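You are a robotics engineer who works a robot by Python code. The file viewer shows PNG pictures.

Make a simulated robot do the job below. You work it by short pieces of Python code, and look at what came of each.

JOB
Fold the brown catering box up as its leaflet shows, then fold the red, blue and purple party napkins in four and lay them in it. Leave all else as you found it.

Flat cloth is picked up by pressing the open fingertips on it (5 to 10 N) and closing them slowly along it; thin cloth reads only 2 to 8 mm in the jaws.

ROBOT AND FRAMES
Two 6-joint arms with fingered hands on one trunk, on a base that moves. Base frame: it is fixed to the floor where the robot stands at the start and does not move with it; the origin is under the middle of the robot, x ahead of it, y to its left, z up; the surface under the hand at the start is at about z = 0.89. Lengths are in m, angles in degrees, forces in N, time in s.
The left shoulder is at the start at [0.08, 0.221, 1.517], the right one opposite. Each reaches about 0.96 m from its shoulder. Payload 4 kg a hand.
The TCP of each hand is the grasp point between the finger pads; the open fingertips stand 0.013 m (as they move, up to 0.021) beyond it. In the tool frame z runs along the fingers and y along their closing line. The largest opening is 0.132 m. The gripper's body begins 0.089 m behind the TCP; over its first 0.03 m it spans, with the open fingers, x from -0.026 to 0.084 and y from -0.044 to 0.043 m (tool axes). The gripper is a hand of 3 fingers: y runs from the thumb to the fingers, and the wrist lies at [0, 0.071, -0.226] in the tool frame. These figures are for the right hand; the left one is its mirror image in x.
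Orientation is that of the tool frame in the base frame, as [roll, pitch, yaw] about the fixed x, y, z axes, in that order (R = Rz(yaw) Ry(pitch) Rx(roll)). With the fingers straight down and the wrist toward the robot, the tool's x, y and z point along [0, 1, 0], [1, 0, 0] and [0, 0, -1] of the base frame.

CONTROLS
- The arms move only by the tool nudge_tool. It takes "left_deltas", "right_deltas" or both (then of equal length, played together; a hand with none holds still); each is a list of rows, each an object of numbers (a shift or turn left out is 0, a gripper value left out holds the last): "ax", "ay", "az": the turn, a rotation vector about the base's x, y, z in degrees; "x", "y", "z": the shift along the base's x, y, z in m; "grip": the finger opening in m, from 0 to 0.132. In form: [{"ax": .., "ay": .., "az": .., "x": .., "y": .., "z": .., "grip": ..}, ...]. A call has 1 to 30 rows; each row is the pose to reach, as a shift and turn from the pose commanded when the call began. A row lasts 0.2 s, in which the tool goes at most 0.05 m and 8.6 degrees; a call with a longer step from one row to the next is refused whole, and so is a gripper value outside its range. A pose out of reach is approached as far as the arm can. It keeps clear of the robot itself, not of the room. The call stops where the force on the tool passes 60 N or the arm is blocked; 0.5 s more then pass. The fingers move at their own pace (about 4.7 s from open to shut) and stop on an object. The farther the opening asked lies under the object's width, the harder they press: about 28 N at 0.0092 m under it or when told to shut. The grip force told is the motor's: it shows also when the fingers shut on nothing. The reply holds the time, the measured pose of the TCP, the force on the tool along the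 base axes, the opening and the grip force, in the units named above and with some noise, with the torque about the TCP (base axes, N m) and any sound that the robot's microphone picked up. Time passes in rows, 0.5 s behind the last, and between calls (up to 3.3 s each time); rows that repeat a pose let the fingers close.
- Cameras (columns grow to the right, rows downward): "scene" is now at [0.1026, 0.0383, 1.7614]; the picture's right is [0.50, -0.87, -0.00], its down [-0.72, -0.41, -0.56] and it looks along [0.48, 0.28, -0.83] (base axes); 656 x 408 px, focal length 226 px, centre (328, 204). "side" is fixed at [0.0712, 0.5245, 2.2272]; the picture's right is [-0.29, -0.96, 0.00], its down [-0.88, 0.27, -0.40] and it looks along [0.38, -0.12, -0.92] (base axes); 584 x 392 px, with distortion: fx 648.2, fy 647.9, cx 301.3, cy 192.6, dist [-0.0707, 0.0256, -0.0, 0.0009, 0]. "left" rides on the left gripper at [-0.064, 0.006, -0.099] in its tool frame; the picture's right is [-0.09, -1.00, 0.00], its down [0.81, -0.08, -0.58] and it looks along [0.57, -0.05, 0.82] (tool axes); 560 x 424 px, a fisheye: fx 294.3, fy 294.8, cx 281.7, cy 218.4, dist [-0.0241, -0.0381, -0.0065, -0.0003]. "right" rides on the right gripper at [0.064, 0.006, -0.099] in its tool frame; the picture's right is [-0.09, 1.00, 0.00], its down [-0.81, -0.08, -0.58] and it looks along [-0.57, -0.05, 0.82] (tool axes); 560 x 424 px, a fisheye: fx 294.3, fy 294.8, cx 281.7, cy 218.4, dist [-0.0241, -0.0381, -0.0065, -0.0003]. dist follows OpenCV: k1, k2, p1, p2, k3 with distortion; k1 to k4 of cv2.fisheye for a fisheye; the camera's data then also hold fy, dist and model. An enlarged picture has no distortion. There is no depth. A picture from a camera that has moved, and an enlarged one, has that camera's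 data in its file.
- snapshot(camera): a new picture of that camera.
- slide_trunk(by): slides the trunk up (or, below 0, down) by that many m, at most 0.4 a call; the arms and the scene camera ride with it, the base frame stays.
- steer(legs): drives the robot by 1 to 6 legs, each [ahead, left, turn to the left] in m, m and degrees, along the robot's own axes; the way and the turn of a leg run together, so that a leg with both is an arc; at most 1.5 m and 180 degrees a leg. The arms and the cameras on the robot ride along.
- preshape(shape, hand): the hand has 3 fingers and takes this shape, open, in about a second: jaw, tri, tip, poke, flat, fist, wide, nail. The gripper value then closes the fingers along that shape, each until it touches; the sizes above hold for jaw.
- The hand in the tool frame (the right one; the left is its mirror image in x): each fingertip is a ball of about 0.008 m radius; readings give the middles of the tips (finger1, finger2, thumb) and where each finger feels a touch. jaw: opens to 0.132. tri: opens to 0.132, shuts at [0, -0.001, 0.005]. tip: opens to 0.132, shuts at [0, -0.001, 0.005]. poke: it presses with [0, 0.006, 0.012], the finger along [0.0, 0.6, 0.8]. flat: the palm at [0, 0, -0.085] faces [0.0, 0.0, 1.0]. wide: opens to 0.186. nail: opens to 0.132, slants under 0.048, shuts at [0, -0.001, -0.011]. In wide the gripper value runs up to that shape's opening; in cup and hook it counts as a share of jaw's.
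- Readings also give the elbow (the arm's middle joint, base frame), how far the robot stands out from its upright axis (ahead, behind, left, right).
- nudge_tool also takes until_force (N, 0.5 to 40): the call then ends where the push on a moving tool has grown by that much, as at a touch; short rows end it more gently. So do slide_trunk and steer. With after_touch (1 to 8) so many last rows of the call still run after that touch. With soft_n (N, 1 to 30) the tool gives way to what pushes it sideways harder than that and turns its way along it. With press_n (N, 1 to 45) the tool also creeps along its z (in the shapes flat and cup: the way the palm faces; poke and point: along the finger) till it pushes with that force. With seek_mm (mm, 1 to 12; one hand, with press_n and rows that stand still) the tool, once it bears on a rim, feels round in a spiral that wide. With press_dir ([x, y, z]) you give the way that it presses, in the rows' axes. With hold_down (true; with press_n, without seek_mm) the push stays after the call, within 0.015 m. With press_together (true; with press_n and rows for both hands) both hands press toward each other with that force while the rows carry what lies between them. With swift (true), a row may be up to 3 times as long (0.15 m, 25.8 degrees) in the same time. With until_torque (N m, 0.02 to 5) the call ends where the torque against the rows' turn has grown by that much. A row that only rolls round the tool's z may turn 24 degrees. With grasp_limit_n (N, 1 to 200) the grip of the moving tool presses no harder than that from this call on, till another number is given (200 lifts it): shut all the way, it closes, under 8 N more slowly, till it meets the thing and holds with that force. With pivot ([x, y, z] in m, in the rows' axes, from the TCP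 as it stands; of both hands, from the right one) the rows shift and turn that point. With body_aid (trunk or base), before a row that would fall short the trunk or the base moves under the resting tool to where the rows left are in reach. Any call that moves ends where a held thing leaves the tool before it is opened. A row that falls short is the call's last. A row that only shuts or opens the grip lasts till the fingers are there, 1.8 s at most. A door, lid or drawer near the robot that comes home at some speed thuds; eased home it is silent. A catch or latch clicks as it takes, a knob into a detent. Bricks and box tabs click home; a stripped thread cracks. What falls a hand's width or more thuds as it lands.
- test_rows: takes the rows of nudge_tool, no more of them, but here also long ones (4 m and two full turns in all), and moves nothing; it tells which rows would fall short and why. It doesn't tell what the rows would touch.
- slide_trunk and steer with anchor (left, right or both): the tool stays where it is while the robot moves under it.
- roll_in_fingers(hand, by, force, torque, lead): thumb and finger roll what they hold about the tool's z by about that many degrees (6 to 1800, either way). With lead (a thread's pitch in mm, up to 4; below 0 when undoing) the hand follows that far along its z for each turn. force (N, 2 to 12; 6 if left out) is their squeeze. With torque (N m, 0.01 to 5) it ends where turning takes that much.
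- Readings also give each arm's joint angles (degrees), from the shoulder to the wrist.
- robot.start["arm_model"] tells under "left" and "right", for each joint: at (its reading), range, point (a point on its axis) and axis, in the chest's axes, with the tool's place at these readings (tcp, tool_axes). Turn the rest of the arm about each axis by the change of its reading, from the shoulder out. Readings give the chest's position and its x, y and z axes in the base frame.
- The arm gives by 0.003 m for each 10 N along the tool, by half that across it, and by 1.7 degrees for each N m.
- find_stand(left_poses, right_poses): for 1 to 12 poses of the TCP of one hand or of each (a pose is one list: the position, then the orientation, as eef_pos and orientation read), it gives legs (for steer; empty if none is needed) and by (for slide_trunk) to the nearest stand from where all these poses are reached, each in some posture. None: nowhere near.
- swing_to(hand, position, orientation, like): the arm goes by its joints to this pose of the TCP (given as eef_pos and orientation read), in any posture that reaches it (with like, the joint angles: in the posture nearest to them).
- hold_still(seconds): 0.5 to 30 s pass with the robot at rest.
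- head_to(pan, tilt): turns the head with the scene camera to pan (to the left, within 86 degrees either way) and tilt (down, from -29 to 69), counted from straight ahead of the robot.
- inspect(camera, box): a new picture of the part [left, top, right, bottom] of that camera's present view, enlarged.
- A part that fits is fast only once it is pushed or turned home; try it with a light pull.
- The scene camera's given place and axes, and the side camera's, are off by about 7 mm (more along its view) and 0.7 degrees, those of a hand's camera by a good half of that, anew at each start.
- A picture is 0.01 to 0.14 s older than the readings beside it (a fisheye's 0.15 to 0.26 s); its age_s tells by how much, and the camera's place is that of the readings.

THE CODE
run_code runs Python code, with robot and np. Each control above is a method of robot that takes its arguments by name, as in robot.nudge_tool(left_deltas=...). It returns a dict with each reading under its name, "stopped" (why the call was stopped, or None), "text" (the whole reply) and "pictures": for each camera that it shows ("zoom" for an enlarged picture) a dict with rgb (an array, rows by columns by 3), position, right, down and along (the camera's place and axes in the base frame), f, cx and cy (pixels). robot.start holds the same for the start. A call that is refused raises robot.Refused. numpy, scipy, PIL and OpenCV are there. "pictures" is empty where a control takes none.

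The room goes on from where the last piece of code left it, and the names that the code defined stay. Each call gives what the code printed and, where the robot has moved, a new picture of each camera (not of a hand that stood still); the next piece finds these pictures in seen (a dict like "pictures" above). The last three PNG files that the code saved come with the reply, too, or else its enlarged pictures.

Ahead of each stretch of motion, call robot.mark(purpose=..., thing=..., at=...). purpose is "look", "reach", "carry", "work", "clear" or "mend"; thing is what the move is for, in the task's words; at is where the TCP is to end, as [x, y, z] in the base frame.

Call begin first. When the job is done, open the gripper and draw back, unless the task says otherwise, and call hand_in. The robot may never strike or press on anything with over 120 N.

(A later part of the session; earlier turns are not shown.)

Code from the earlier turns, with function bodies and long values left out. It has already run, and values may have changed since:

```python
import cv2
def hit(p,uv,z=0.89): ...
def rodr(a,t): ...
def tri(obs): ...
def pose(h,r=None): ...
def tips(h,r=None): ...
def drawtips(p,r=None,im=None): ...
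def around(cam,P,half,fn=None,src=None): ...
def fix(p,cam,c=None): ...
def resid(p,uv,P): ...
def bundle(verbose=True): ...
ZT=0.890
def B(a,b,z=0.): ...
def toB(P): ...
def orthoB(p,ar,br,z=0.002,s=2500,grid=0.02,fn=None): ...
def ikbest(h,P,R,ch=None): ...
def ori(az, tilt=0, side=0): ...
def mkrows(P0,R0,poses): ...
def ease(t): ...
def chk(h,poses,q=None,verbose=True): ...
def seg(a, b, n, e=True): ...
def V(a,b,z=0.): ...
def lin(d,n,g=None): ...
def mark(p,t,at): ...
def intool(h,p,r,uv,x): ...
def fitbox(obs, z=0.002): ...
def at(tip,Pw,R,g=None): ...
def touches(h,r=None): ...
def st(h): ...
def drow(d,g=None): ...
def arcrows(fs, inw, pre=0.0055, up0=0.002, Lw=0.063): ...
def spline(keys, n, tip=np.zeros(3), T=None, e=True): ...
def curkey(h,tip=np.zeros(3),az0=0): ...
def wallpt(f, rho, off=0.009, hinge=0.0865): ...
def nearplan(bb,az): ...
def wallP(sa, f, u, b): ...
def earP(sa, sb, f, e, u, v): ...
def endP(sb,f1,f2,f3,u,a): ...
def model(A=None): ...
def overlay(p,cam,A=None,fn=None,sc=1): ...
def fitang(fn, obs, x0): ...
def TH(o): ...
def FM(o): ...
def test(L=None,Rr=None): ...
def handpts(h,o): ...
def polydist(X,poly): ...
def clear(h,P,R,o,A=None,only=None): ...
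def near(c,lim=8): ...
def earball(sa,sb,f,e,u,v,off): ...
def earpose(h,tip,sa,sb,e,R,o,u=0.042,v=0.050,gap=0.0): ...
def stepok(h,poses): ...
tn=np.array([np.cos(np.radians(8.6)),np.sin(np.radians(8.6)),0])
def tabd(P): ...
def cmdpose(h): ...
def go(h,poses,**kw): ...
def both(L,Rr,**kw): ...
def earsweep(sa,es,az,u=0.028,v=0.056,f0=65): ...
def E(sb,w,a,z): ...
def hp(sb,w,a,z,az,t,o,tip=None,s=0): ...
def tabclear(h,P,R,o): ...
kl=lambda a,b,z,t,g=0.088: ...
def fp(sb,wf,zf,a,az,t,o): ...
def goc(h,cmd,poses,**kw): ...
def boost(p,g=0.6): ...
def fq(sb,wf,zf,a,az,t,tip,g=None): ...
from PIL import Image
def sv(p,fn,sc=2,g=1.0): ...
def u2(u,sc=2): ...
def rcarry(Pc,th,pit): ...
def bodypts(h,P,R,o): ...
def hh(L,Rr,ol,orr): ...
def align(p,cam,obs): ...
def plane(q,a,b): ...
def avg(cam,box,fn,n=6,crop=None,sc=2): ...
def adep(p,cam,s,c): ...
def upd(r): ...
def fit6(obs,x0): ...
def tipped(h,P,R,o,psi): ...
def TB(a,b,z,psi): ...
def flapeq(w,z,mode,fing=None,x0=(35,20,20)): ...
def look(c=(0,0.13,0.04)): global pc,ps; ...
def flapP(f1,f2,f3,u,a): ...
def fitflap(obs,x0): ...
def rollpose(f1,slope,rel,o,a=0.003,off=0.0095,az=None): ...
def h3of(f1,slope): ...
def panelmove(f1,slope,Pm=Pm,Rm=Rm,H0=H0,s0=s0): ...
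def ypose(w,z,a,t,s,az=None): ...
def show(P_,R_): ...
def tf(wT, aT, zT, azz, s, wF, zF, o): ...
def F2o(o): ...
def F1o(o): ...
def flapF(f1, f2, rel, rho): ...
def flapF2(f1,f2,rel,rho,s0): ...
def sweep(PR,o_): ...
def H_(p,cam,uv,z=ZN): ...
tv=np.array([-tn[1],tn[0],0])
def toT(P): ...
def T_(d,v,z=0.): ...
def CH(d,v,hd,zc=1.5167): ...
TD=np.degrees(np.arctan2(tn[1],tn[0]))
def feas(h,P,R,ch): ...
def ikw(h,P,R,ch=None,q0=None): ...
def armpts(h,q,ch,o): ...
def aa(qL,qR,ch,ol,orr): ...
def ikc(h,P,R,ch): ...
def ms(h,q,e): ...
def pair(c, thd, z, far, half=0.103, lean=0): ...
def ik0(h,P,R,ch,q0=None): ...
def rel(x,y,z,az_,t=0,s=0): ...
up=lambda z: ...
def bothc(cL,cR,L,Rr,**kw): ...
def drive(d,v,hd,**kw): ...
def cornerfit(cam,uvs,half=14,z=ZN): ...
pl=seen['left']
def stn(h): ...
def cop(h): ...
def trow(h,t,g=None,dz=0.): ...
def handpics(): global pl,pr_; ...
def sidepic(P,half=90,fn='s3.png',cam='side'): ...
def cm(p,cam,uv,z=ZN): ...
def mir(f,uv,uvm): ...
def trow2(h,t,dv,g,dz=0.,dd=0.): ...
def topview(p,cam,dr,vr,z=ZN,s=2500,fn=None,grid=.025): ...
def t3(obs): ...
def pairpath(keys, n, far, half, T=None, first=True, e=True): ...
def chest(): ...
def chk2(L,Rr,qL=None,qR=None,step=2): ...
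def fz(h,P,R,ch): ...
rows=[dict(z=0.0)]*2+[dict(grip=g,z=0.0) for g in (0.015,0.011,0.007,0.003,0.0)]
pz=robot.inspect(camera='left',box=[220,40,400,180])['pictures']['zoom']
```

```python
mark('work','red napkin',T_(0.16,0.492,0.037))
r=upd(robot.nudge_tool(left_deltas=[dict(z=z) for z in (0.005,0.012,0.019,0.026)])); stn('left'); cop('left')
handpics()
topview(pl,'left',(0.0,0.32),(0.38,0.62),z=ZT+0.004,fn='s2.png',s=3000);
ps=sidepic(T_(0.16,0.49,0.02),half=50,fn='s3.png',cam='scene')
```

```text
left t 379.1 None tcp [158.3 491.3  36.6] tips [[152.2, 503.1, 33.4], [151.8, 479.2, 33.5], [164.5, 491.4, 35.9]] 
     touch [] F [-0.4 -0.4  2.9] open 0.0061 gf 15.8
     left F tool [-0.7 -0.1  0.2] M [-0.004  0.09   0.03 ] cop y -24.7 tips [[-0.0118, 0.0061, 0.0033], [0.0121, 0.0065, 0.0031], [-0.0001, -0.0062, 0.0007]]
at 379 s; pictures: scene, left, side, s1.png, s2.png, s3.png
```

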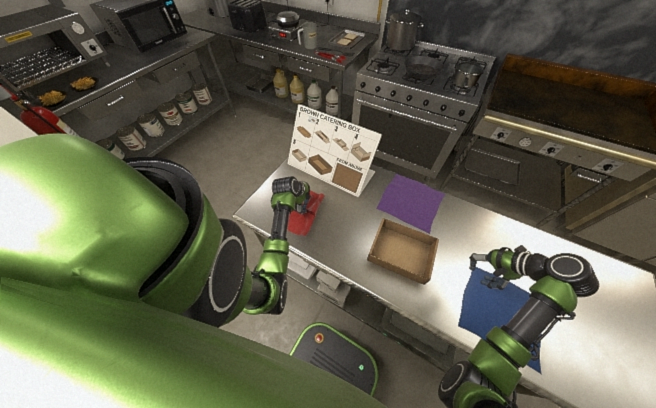

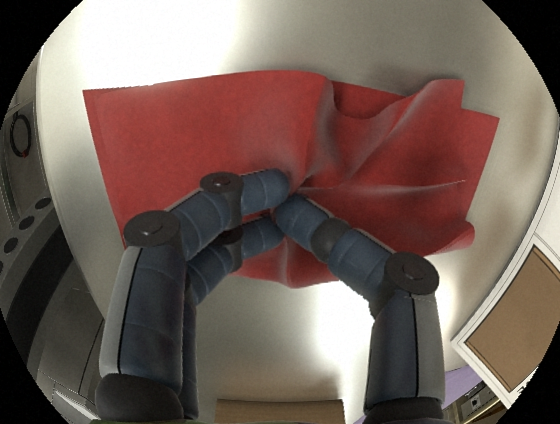

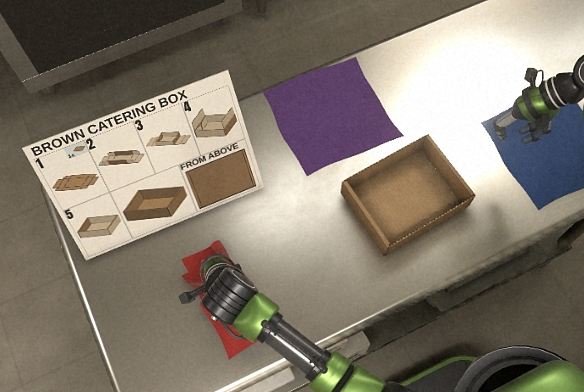

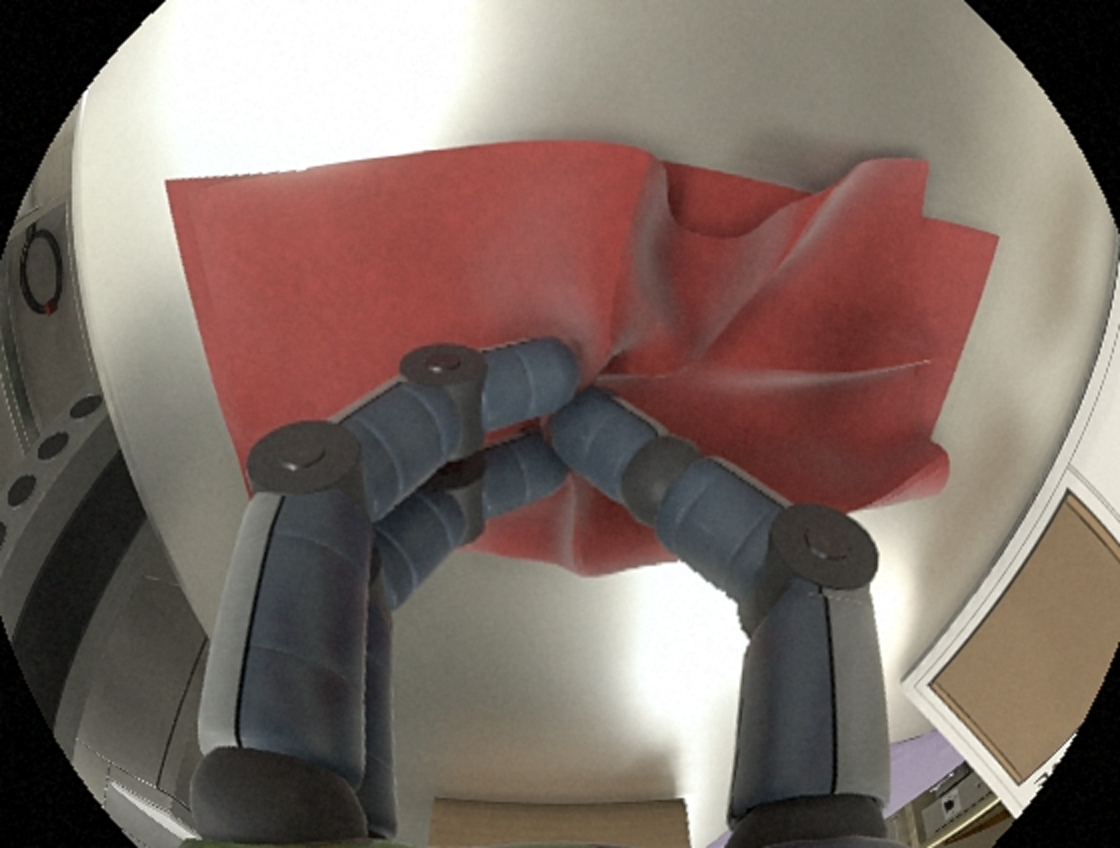

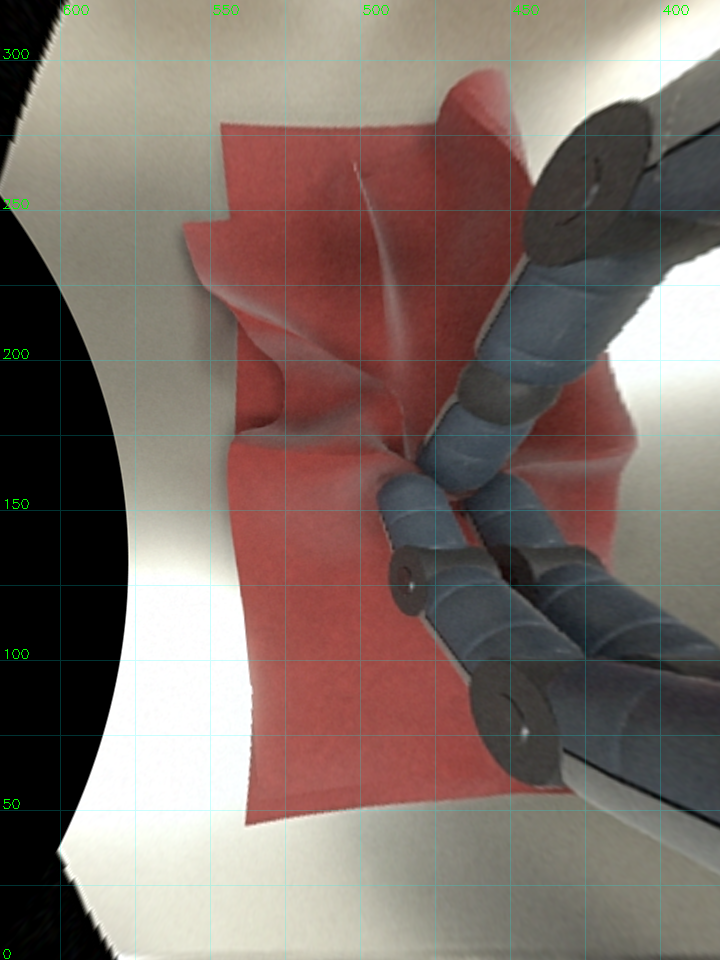

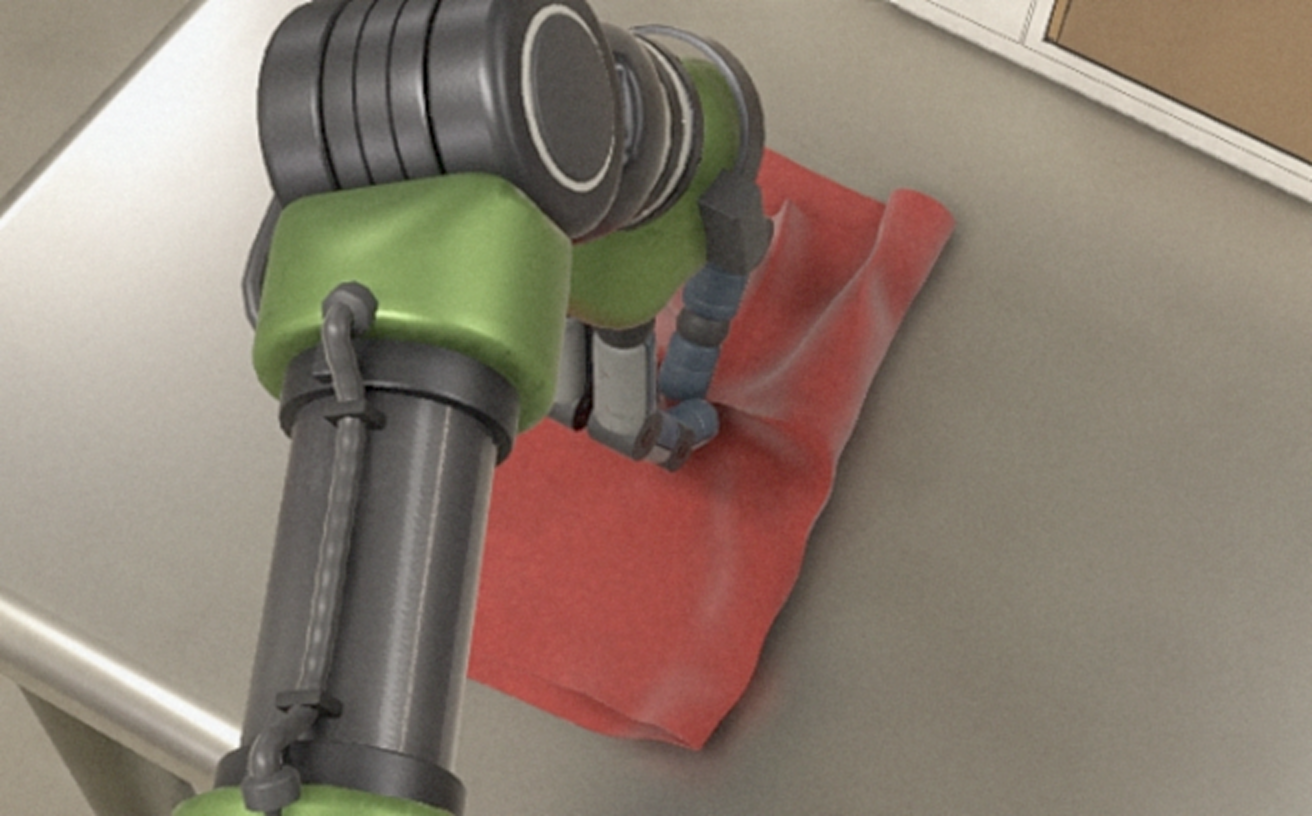

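```python
k=curkey('left',az0=TD+180)
L=spline([k,(T_(0.160,0.492,0.020),TD+180,0,0,None),(T_(0.161,0.492,0.019),TD+180,0,0,0.026),(T_(0.172,0.494,0.055),TD+180,0,0,0.026),(T_(0.205,0.50,0.075),TD+180,0,0,0.026)],14,T=[0,3,7,11,14],e=False)
print(test(L),stepok('left',L))
mark('mend','red napkin',L[-1][0])
r=go('left',L); stn('left')
handpics()
topview(pl,'left',(0.0,0.32),(0.38,0.62),z=ZT+0.004,fn='s2.png',s=3000);
ps=sidepic(T_(0.16,0.49,0.02),half=50,fn='s3.png',cam='scene')
```

```text
left max step [0.015 0.115] 14
True True
  left t 383.1 None tcp [205.5 499.8  74.4] tips [[184.3, 511.9, 70.2], [184.7, 487.8, 69.1], [227.5, 499.3, 70.1]] 
     touch [] F [ 0.2 -1.4  2.6] open 0.0255 gf 0.1
at 383 s; pictures: scene, left, side, s1.png, s2.png, s3.png
```

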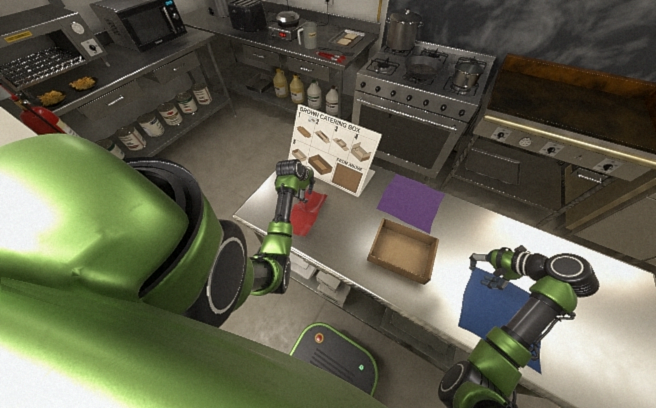

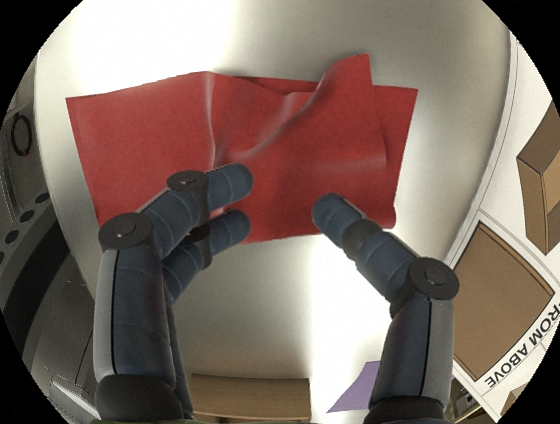

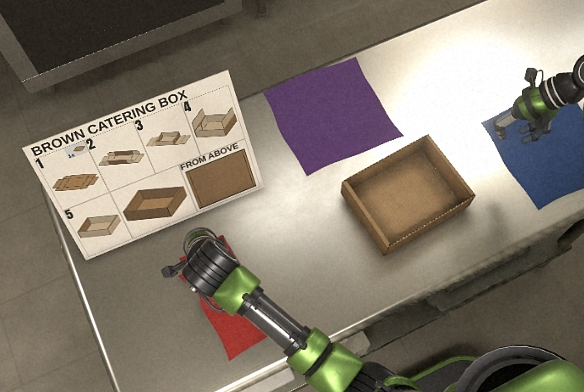

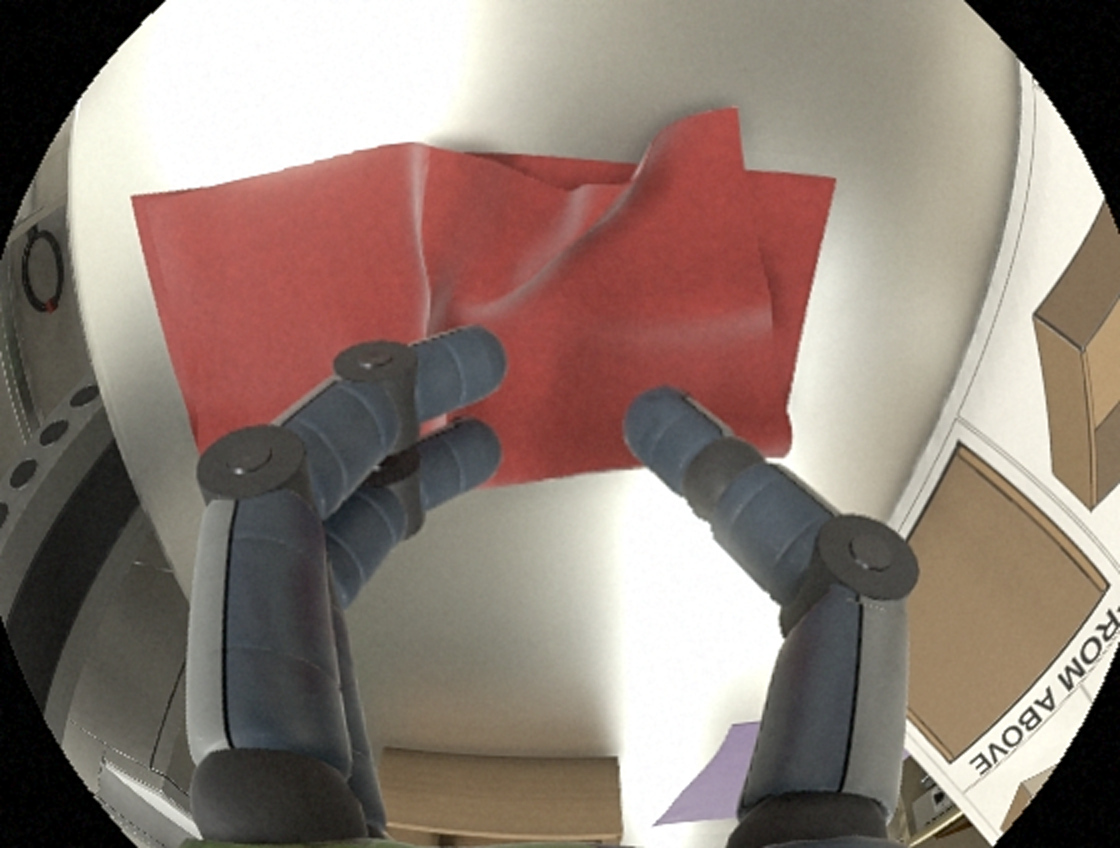

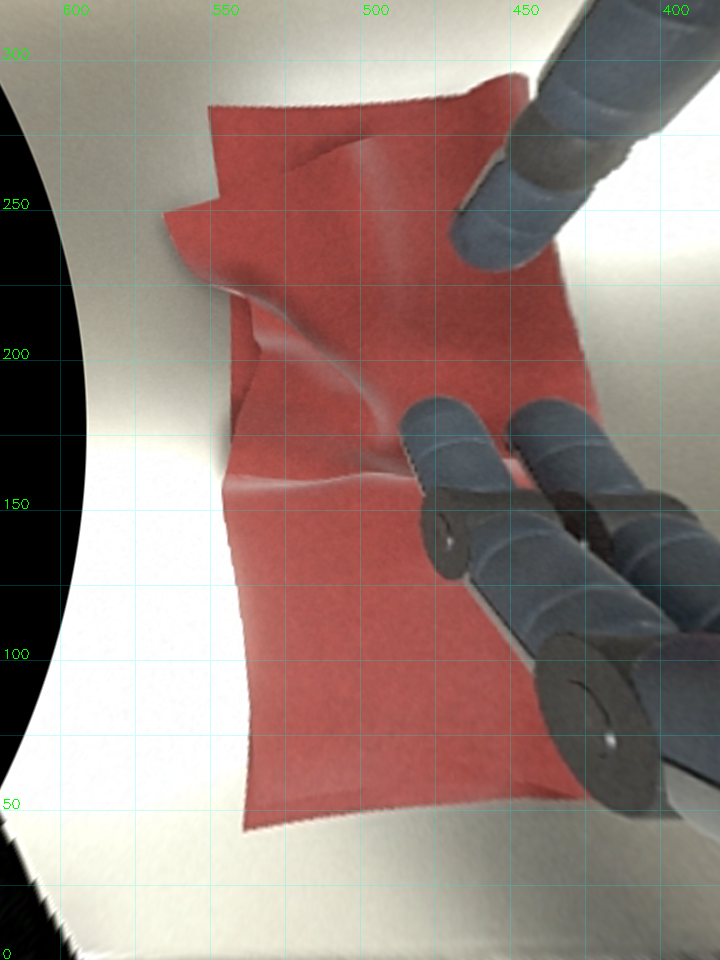

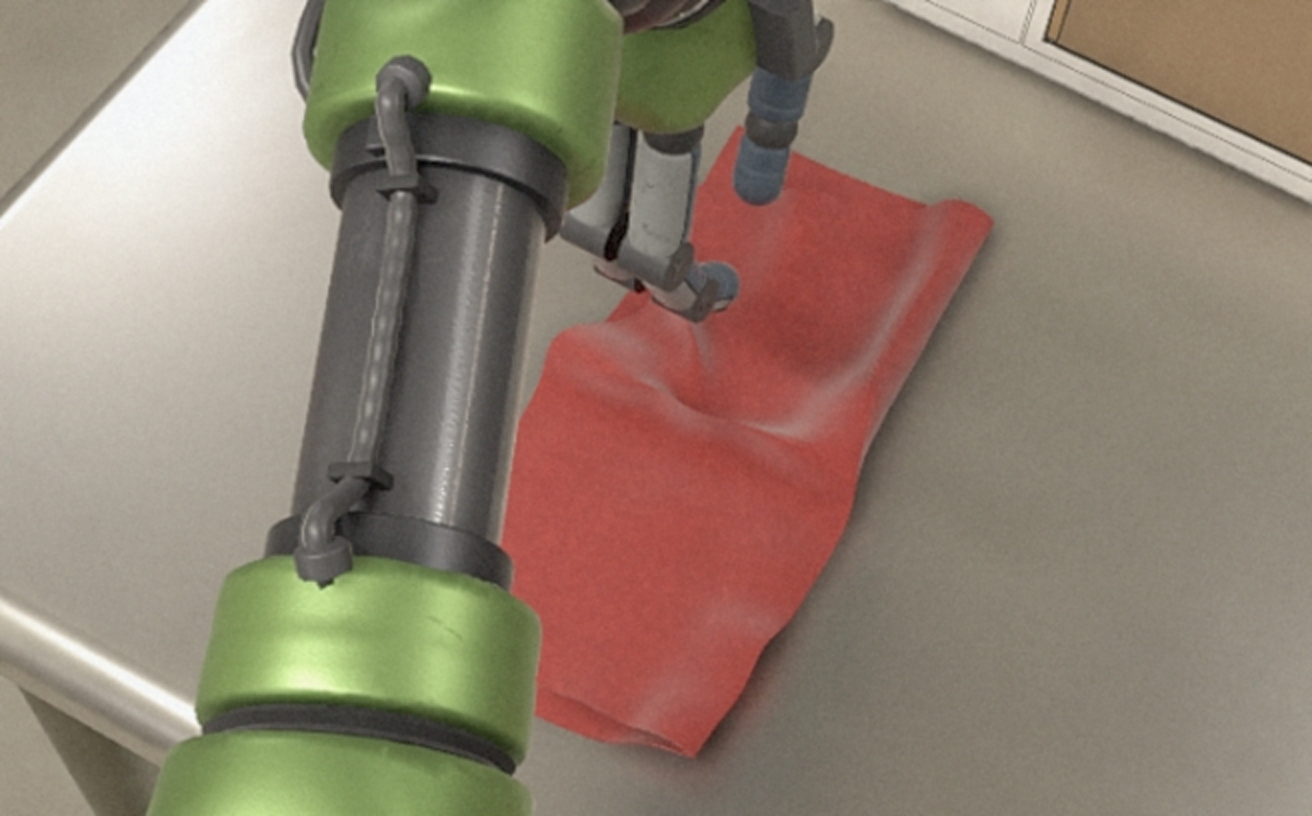

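```python
tp=np.array([0,-0.0222,0.0042])
k=curkey('left',tp,az0=TD+180)
A0=T_(0.244,0.531,0.0107)
L=spline([k,(A0+up(0.022)-tn*0.002,TD+180,-11,0,None),(A0,TD+180,-13,0,None)],8,tip=tp)
print(test(L),stepok('left',L))
mark('mend','red napkin',L[-1][0])
r=go('left',L); stn('left'); print(r['left_moment'])
handpics()
topview(pl,'left',(0.0,0.32),(0.38,0.62),z=ZT+0.003,fn='s2.png',s=3000);
ps=sidepic(T_(0.2,0.49,0.02),half=45,fn='s3.png',cam='scene')
```

```text
left max step [0.012 2.63 ] 8
True True
  left t 385.2 None tcp [223.7 531.3  20.5] tips [[202.0, 543.2, 21.3], [202.3, 519.3, 19.9], [244.2, 531.0, 11.3]] 
     touch [] F [-0.5 -1.   3.3] open 0.0252 gf 0.1
[0.11, -0.09, -0.02]
at 385 s; pictures: scene, left, side, s1.png, s2.png, s3.png
```

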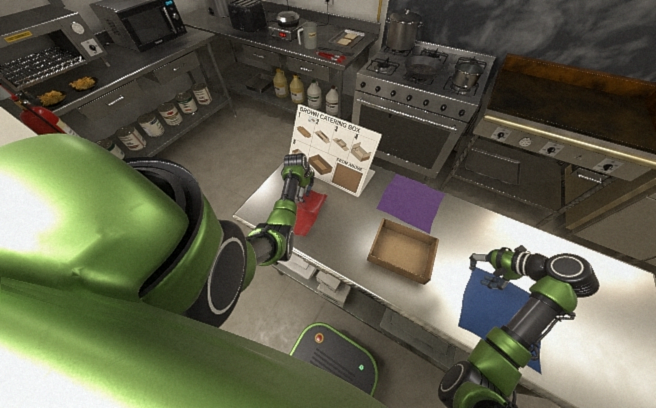

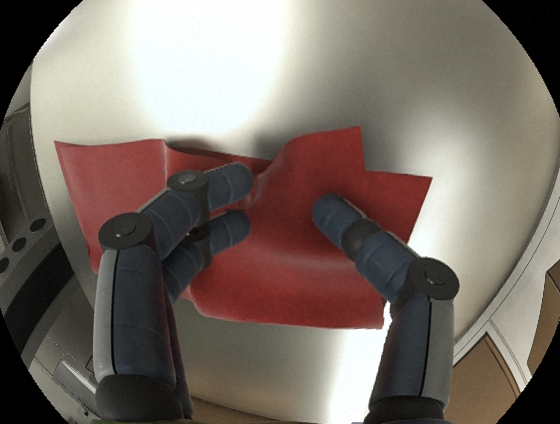

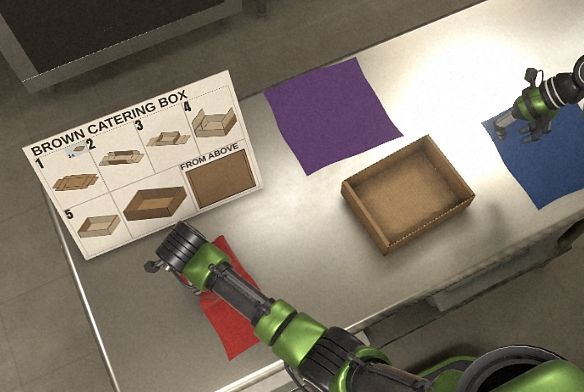

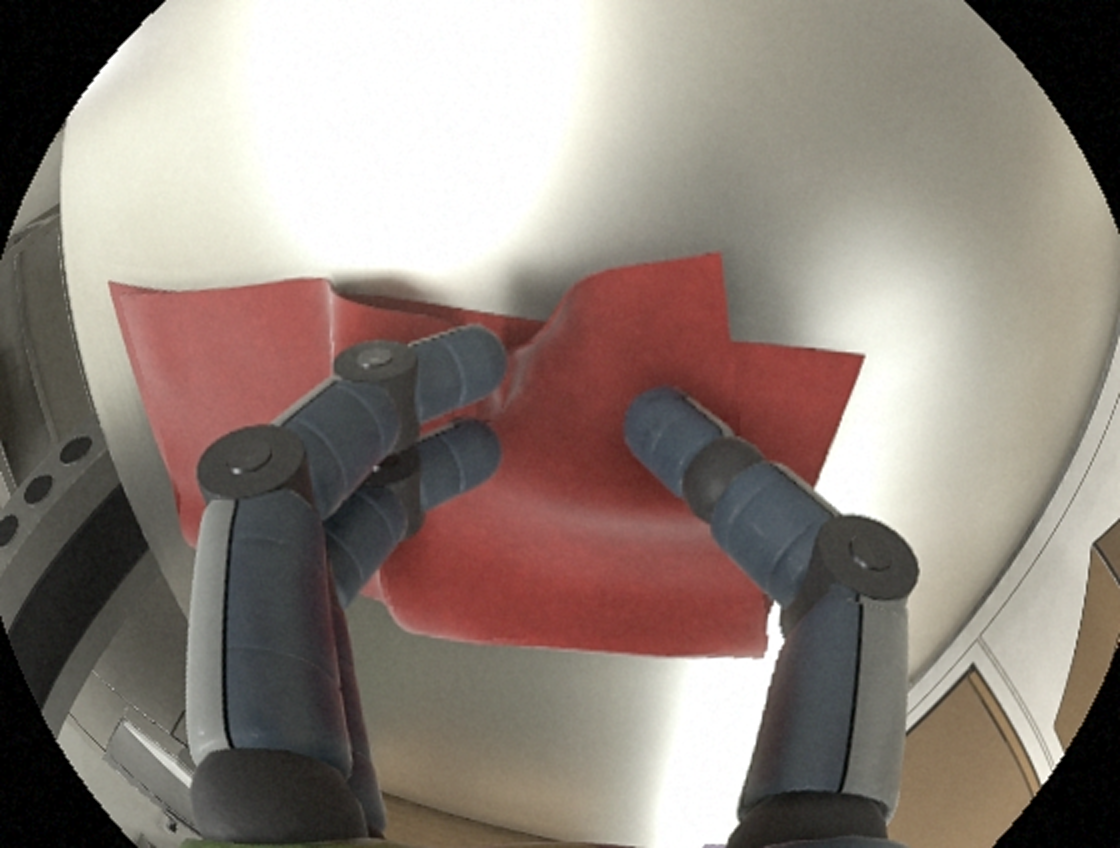

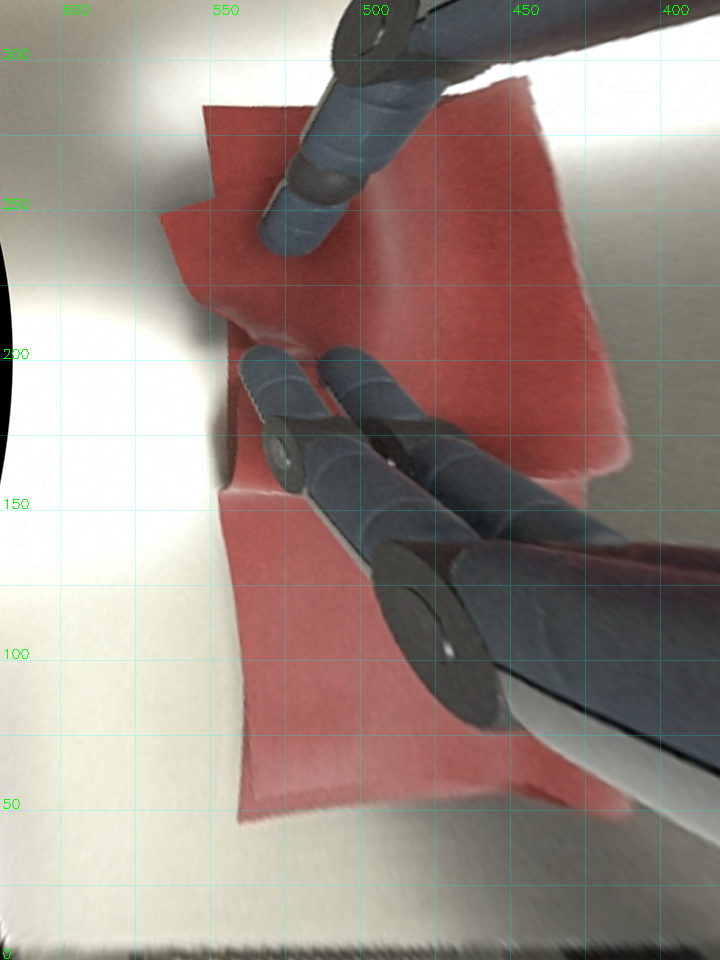

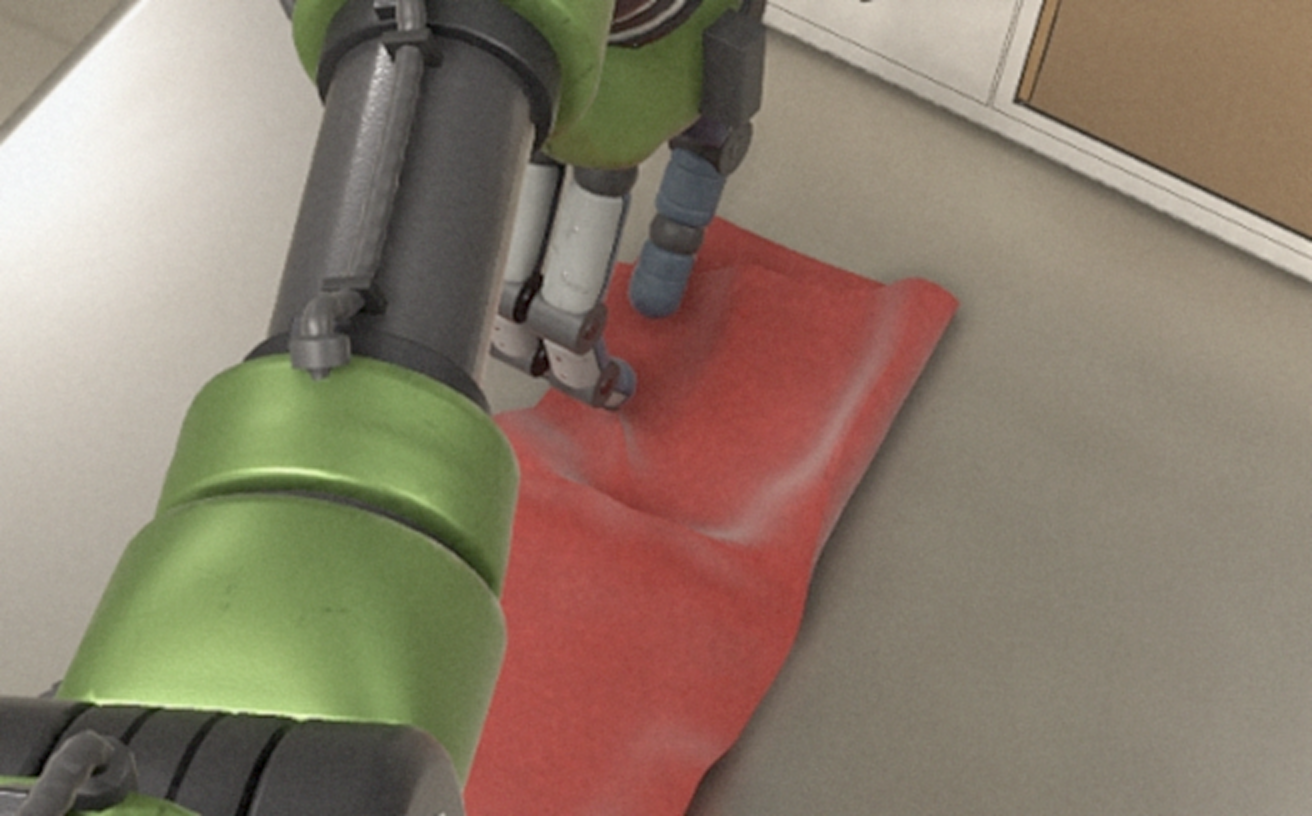

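```python
def drw(dd,dv,dz=0.,g=None):
    p=tn*dd+tv*dv; r_=dict(x=float(p[0]),y=float(p[1]),z=float(dz))
    if g is not None: r_['grip']=float(g)
    return r_
mark('mend','red napkin',pose('left')[0]+tn*0.026-tv*0.012)
r=upd(robot.nudge_tool(left_deltas=[drw(0.001,-0.0005,-0.0007),drw(0.005,-0.003,-0.0007),drw(0.009,-0.0055,-0.0007),drw(0.013,-0.008,-0.0007)])); stn('left'); print(r['left_moment'])
handpics()
topview(pl,'left',(0.0,0.32),(0.38,0.62),z=ZT+0.003,fn='s2.png',s=3000);
ps=sidepic(T_(0.2,0.49,0.02),half=45,fn='s3.png',cam='scene')
```

```text
left t 386.6 None tcp [236.8 523.3  20.2] tips [[215.0, 535.2, 20.9], [215.3, 511.2, 19.6], [257.3, 523.0, 11.1]] 
     touch [] F [-0.9 -0.6  3. ] open 0.027 gf 0.1
[0.05, -0.1, -0.03]
at 387 s; pictures: scene, left, side, s1.png, s2.png, s3.png
```

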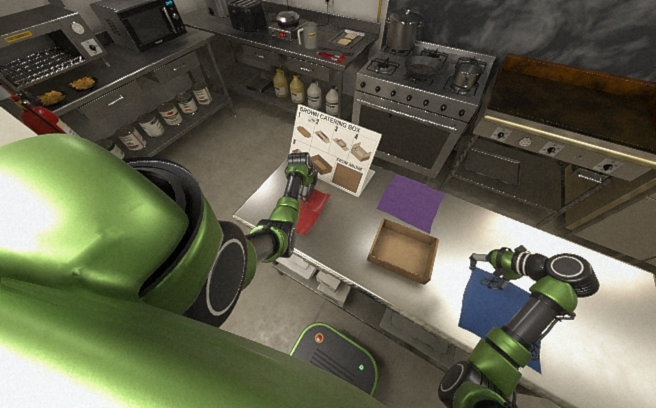

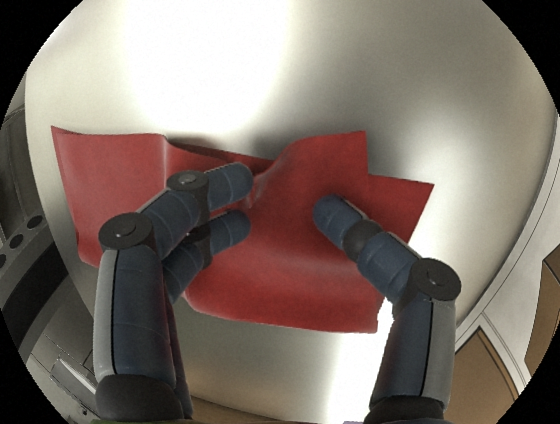

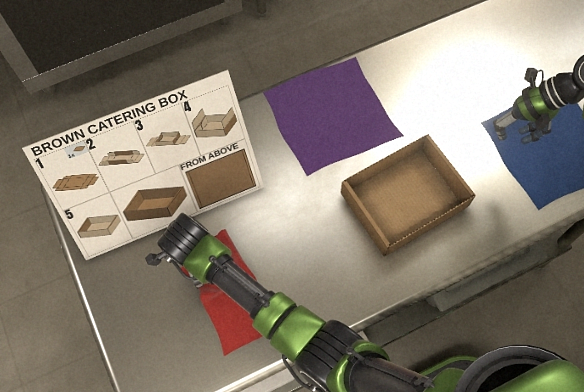

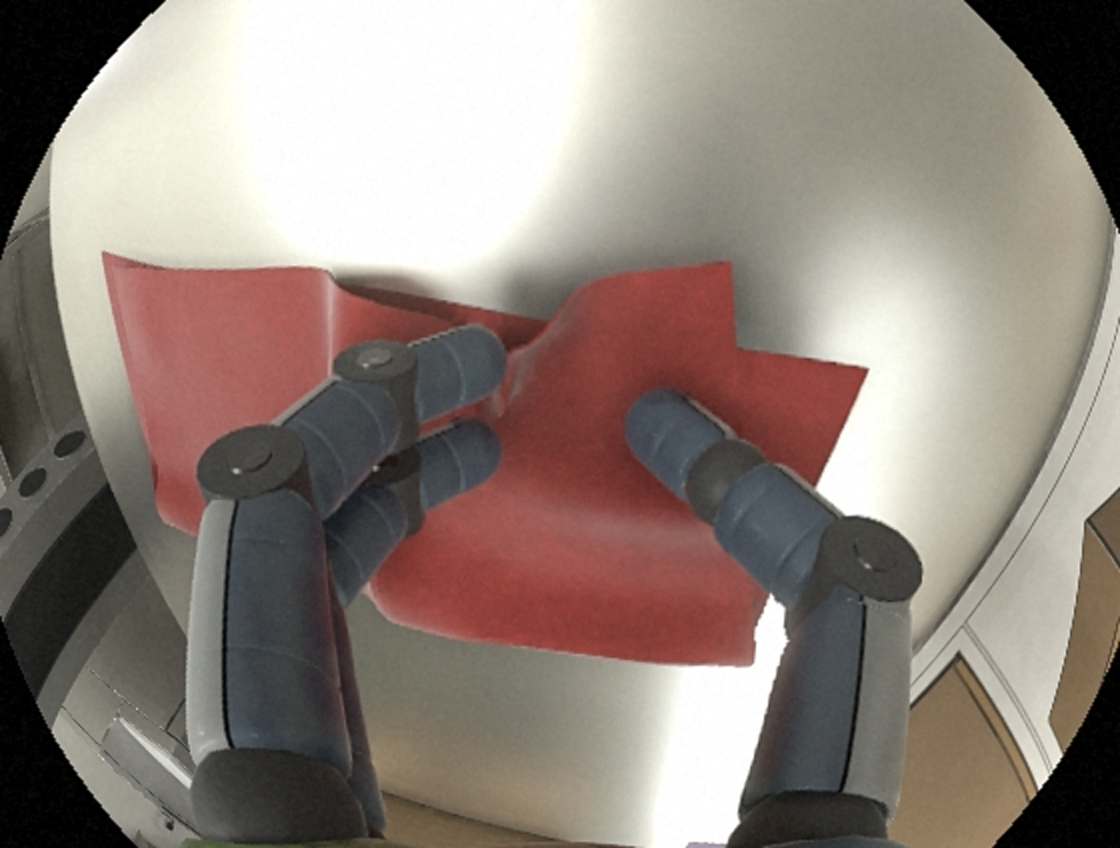

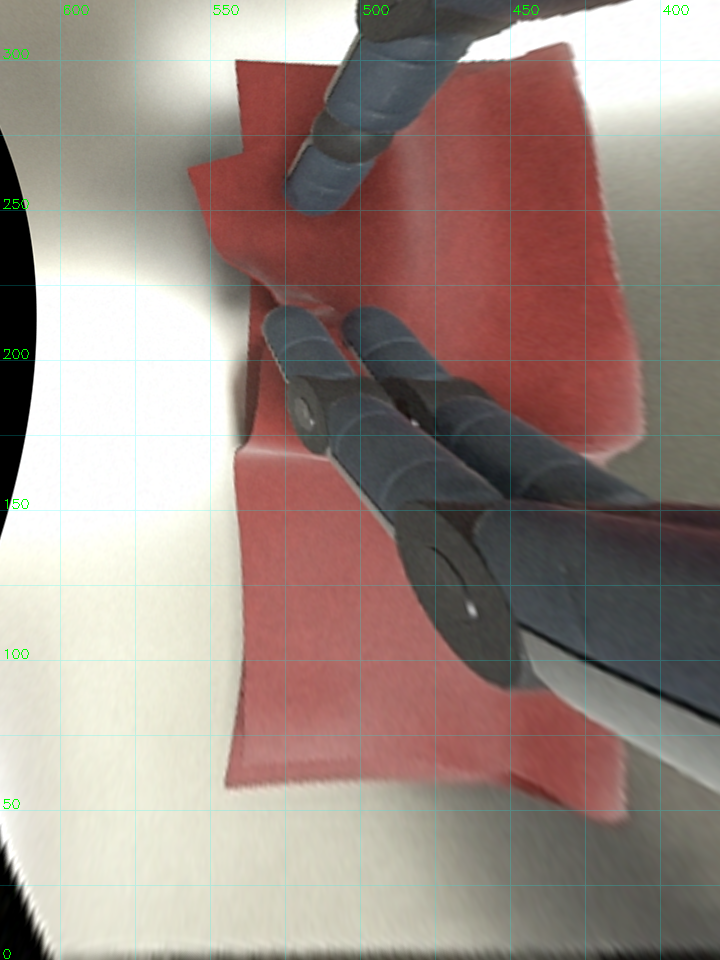

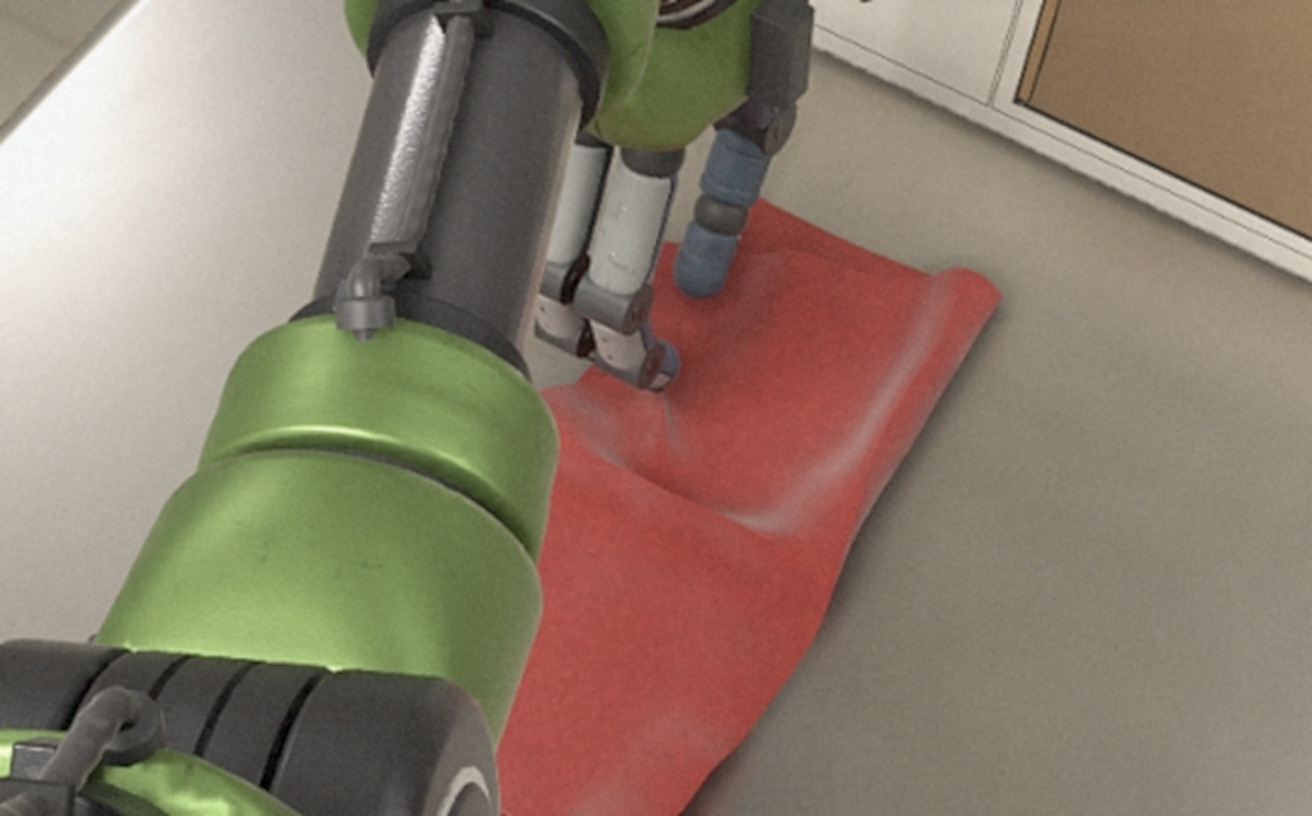

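```python
print([cm(pl,'left',uv,ZT+0.003).tolist() for uv in [(730,262),(738,349),(868,368),(590,282),(545,321)]])
k=curkey('left',tp,az0=TD+180)
A1=T_(0.257,0.5495,0.0096)
L=spline([k,(k[0]+up(0.012)+tv*0.004,TD+180,-13,0,None),(A1+up(0.012)-tv*0.002,TD+180,-14,0,None),(A1,TD+180,-14,0,None)],7,tip=tp,T=[0,2,4.5,7],e=False)
print(test(L),stepok('left',L))
mark('mend','red napkin',L[-1][0])
r=go('left',L); stn('left'); print(r['left_moment'])
handpics()
topview(pl,'left',(0.0,0.34),(0.38,0.62),z=ZT+0.003,fn='s2.png',s=3000);
```

```text
[[264.0, 557.6], [269.8, 538.8], [300.1, 541.8], [235.9, 547.4], [226.9, 536.5]]
left max step [0.01  0.544] 7
True True
  left t 388.7 None tcp [236.8 549.6  20. ] tips [[215.2, 561.6, 21.1], [215.3, 537.6, 19.8], [257.1, 549.2, 10.5]] 
     touch [] F [-0.  -0.9  5.8] open 0.0255 gf 0.1
[0.1, -0.17, -0.03]
at 389 s; pictures: scene, left, side, s1.png, s2.png
```

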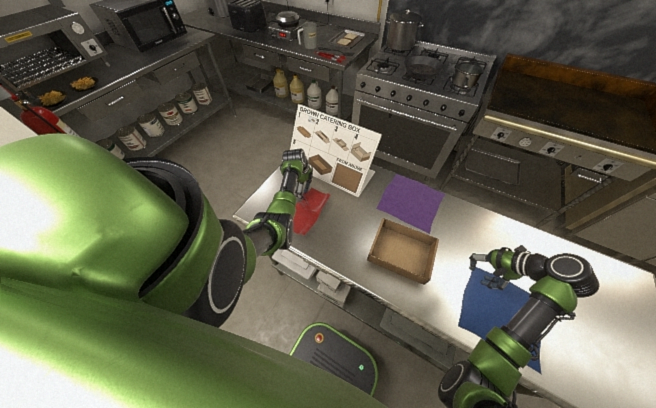

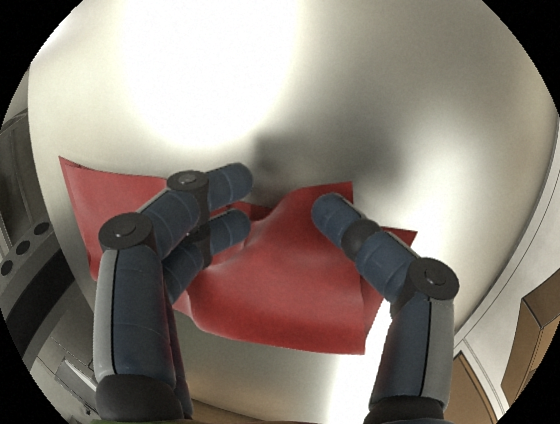

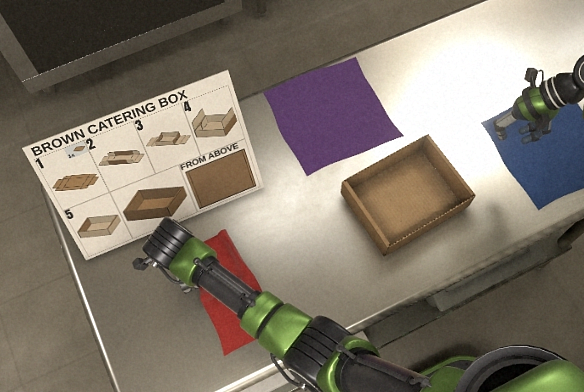

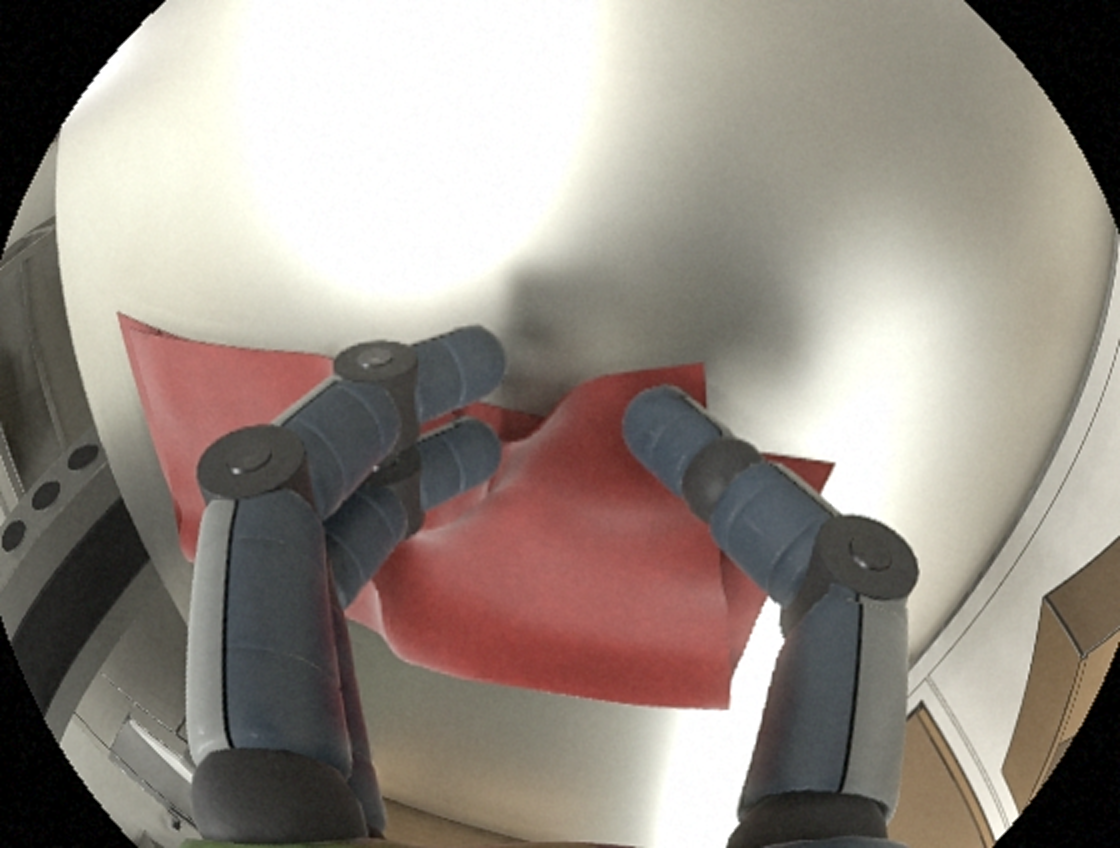

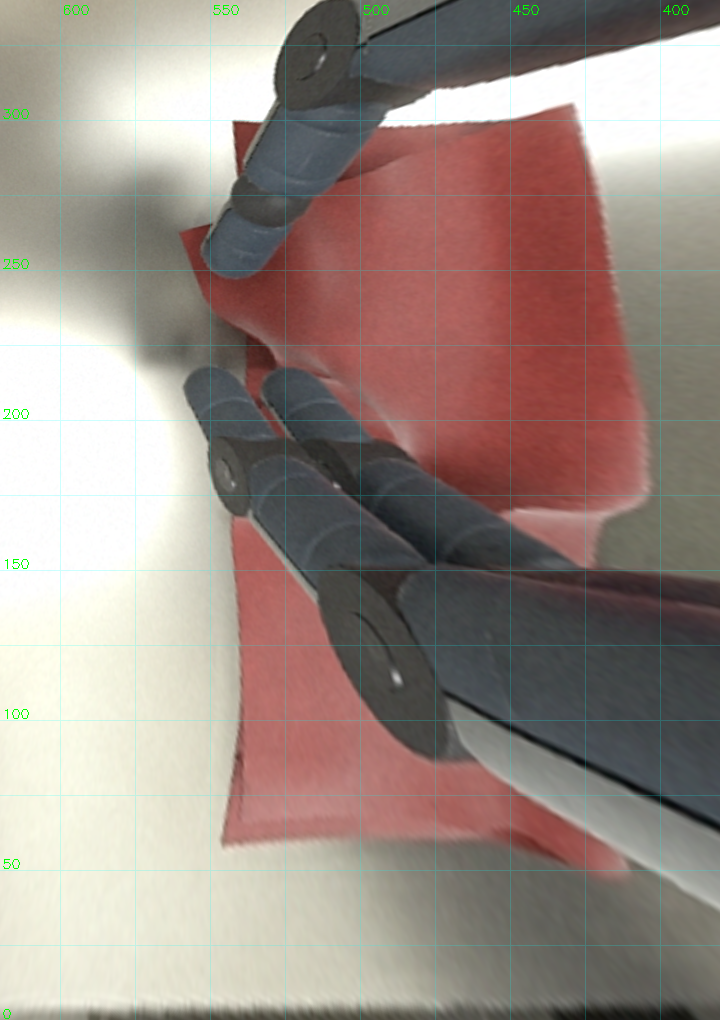

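```python
psd=robot.snapshot(camera='side')['pictures']['side']
print([(1000*toT(hit(fix(psd,'side'),np.array(uv),ZT))).round(0).tolist() for uv in [(87,261),(261,190)]])
def leafclear(h,P,R,o,d0=0.342):
    X,rad,lab=bodypts(h,P,R,o); Xt=np.array([toT(x) for x in X]); n=np.array([-0.27,0,0.17]); n/=np.linalg.norm(n)
    dist=(Xt-np.array([d0,0,0]))@n-rad; i=dist.argmin(); return round(dist[i]*1000),lab[i]
P,R=pose('left'); print(leafclear('left',P,R,0.0255),leafclear('left',P+tn*0.035,R,0.0255))
```

```text
[[369.0, 739.0, 0.0], [358.0, 328.0, 0.0]]
(59, 'th2.0') (30, 'th2.0')
at 389 s; pictures: none, as the robot has not moved
```

```python
mark('mend','red napkin',pose('left')[0]+tn*0.034)
r=upd(robot.nudge_tool(left_deltas=[drw(0.005*i,-0.0003*i,0.0003) for i in range(1,5)])); stn('left'); print(r['left_moment'])
handpics()
topview(pl,'left',(0.0,0.34),(0.38,0.62),z=ZT+0.003,fn='s2.png',s=3000);
ps=sidepic(T_(0.2,0.49,0.02),half=45,fn='s3.png',cam='scene')
```

```text
left t 390.0 None tcp [256.6 548.6  19.6] tips [[234.9, 560.6, 20.7], [235.1, 536.6, 19.4], [276.5, 548.9, 10.9]] 
     touch [] F [-1.6 -0.4  5.3] open 0.0258 gf 0.1
[0.03, -0.19, -0.02]
at 390 s; pictures: scene, left, side, s1.png, s2.png, s3.png
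```

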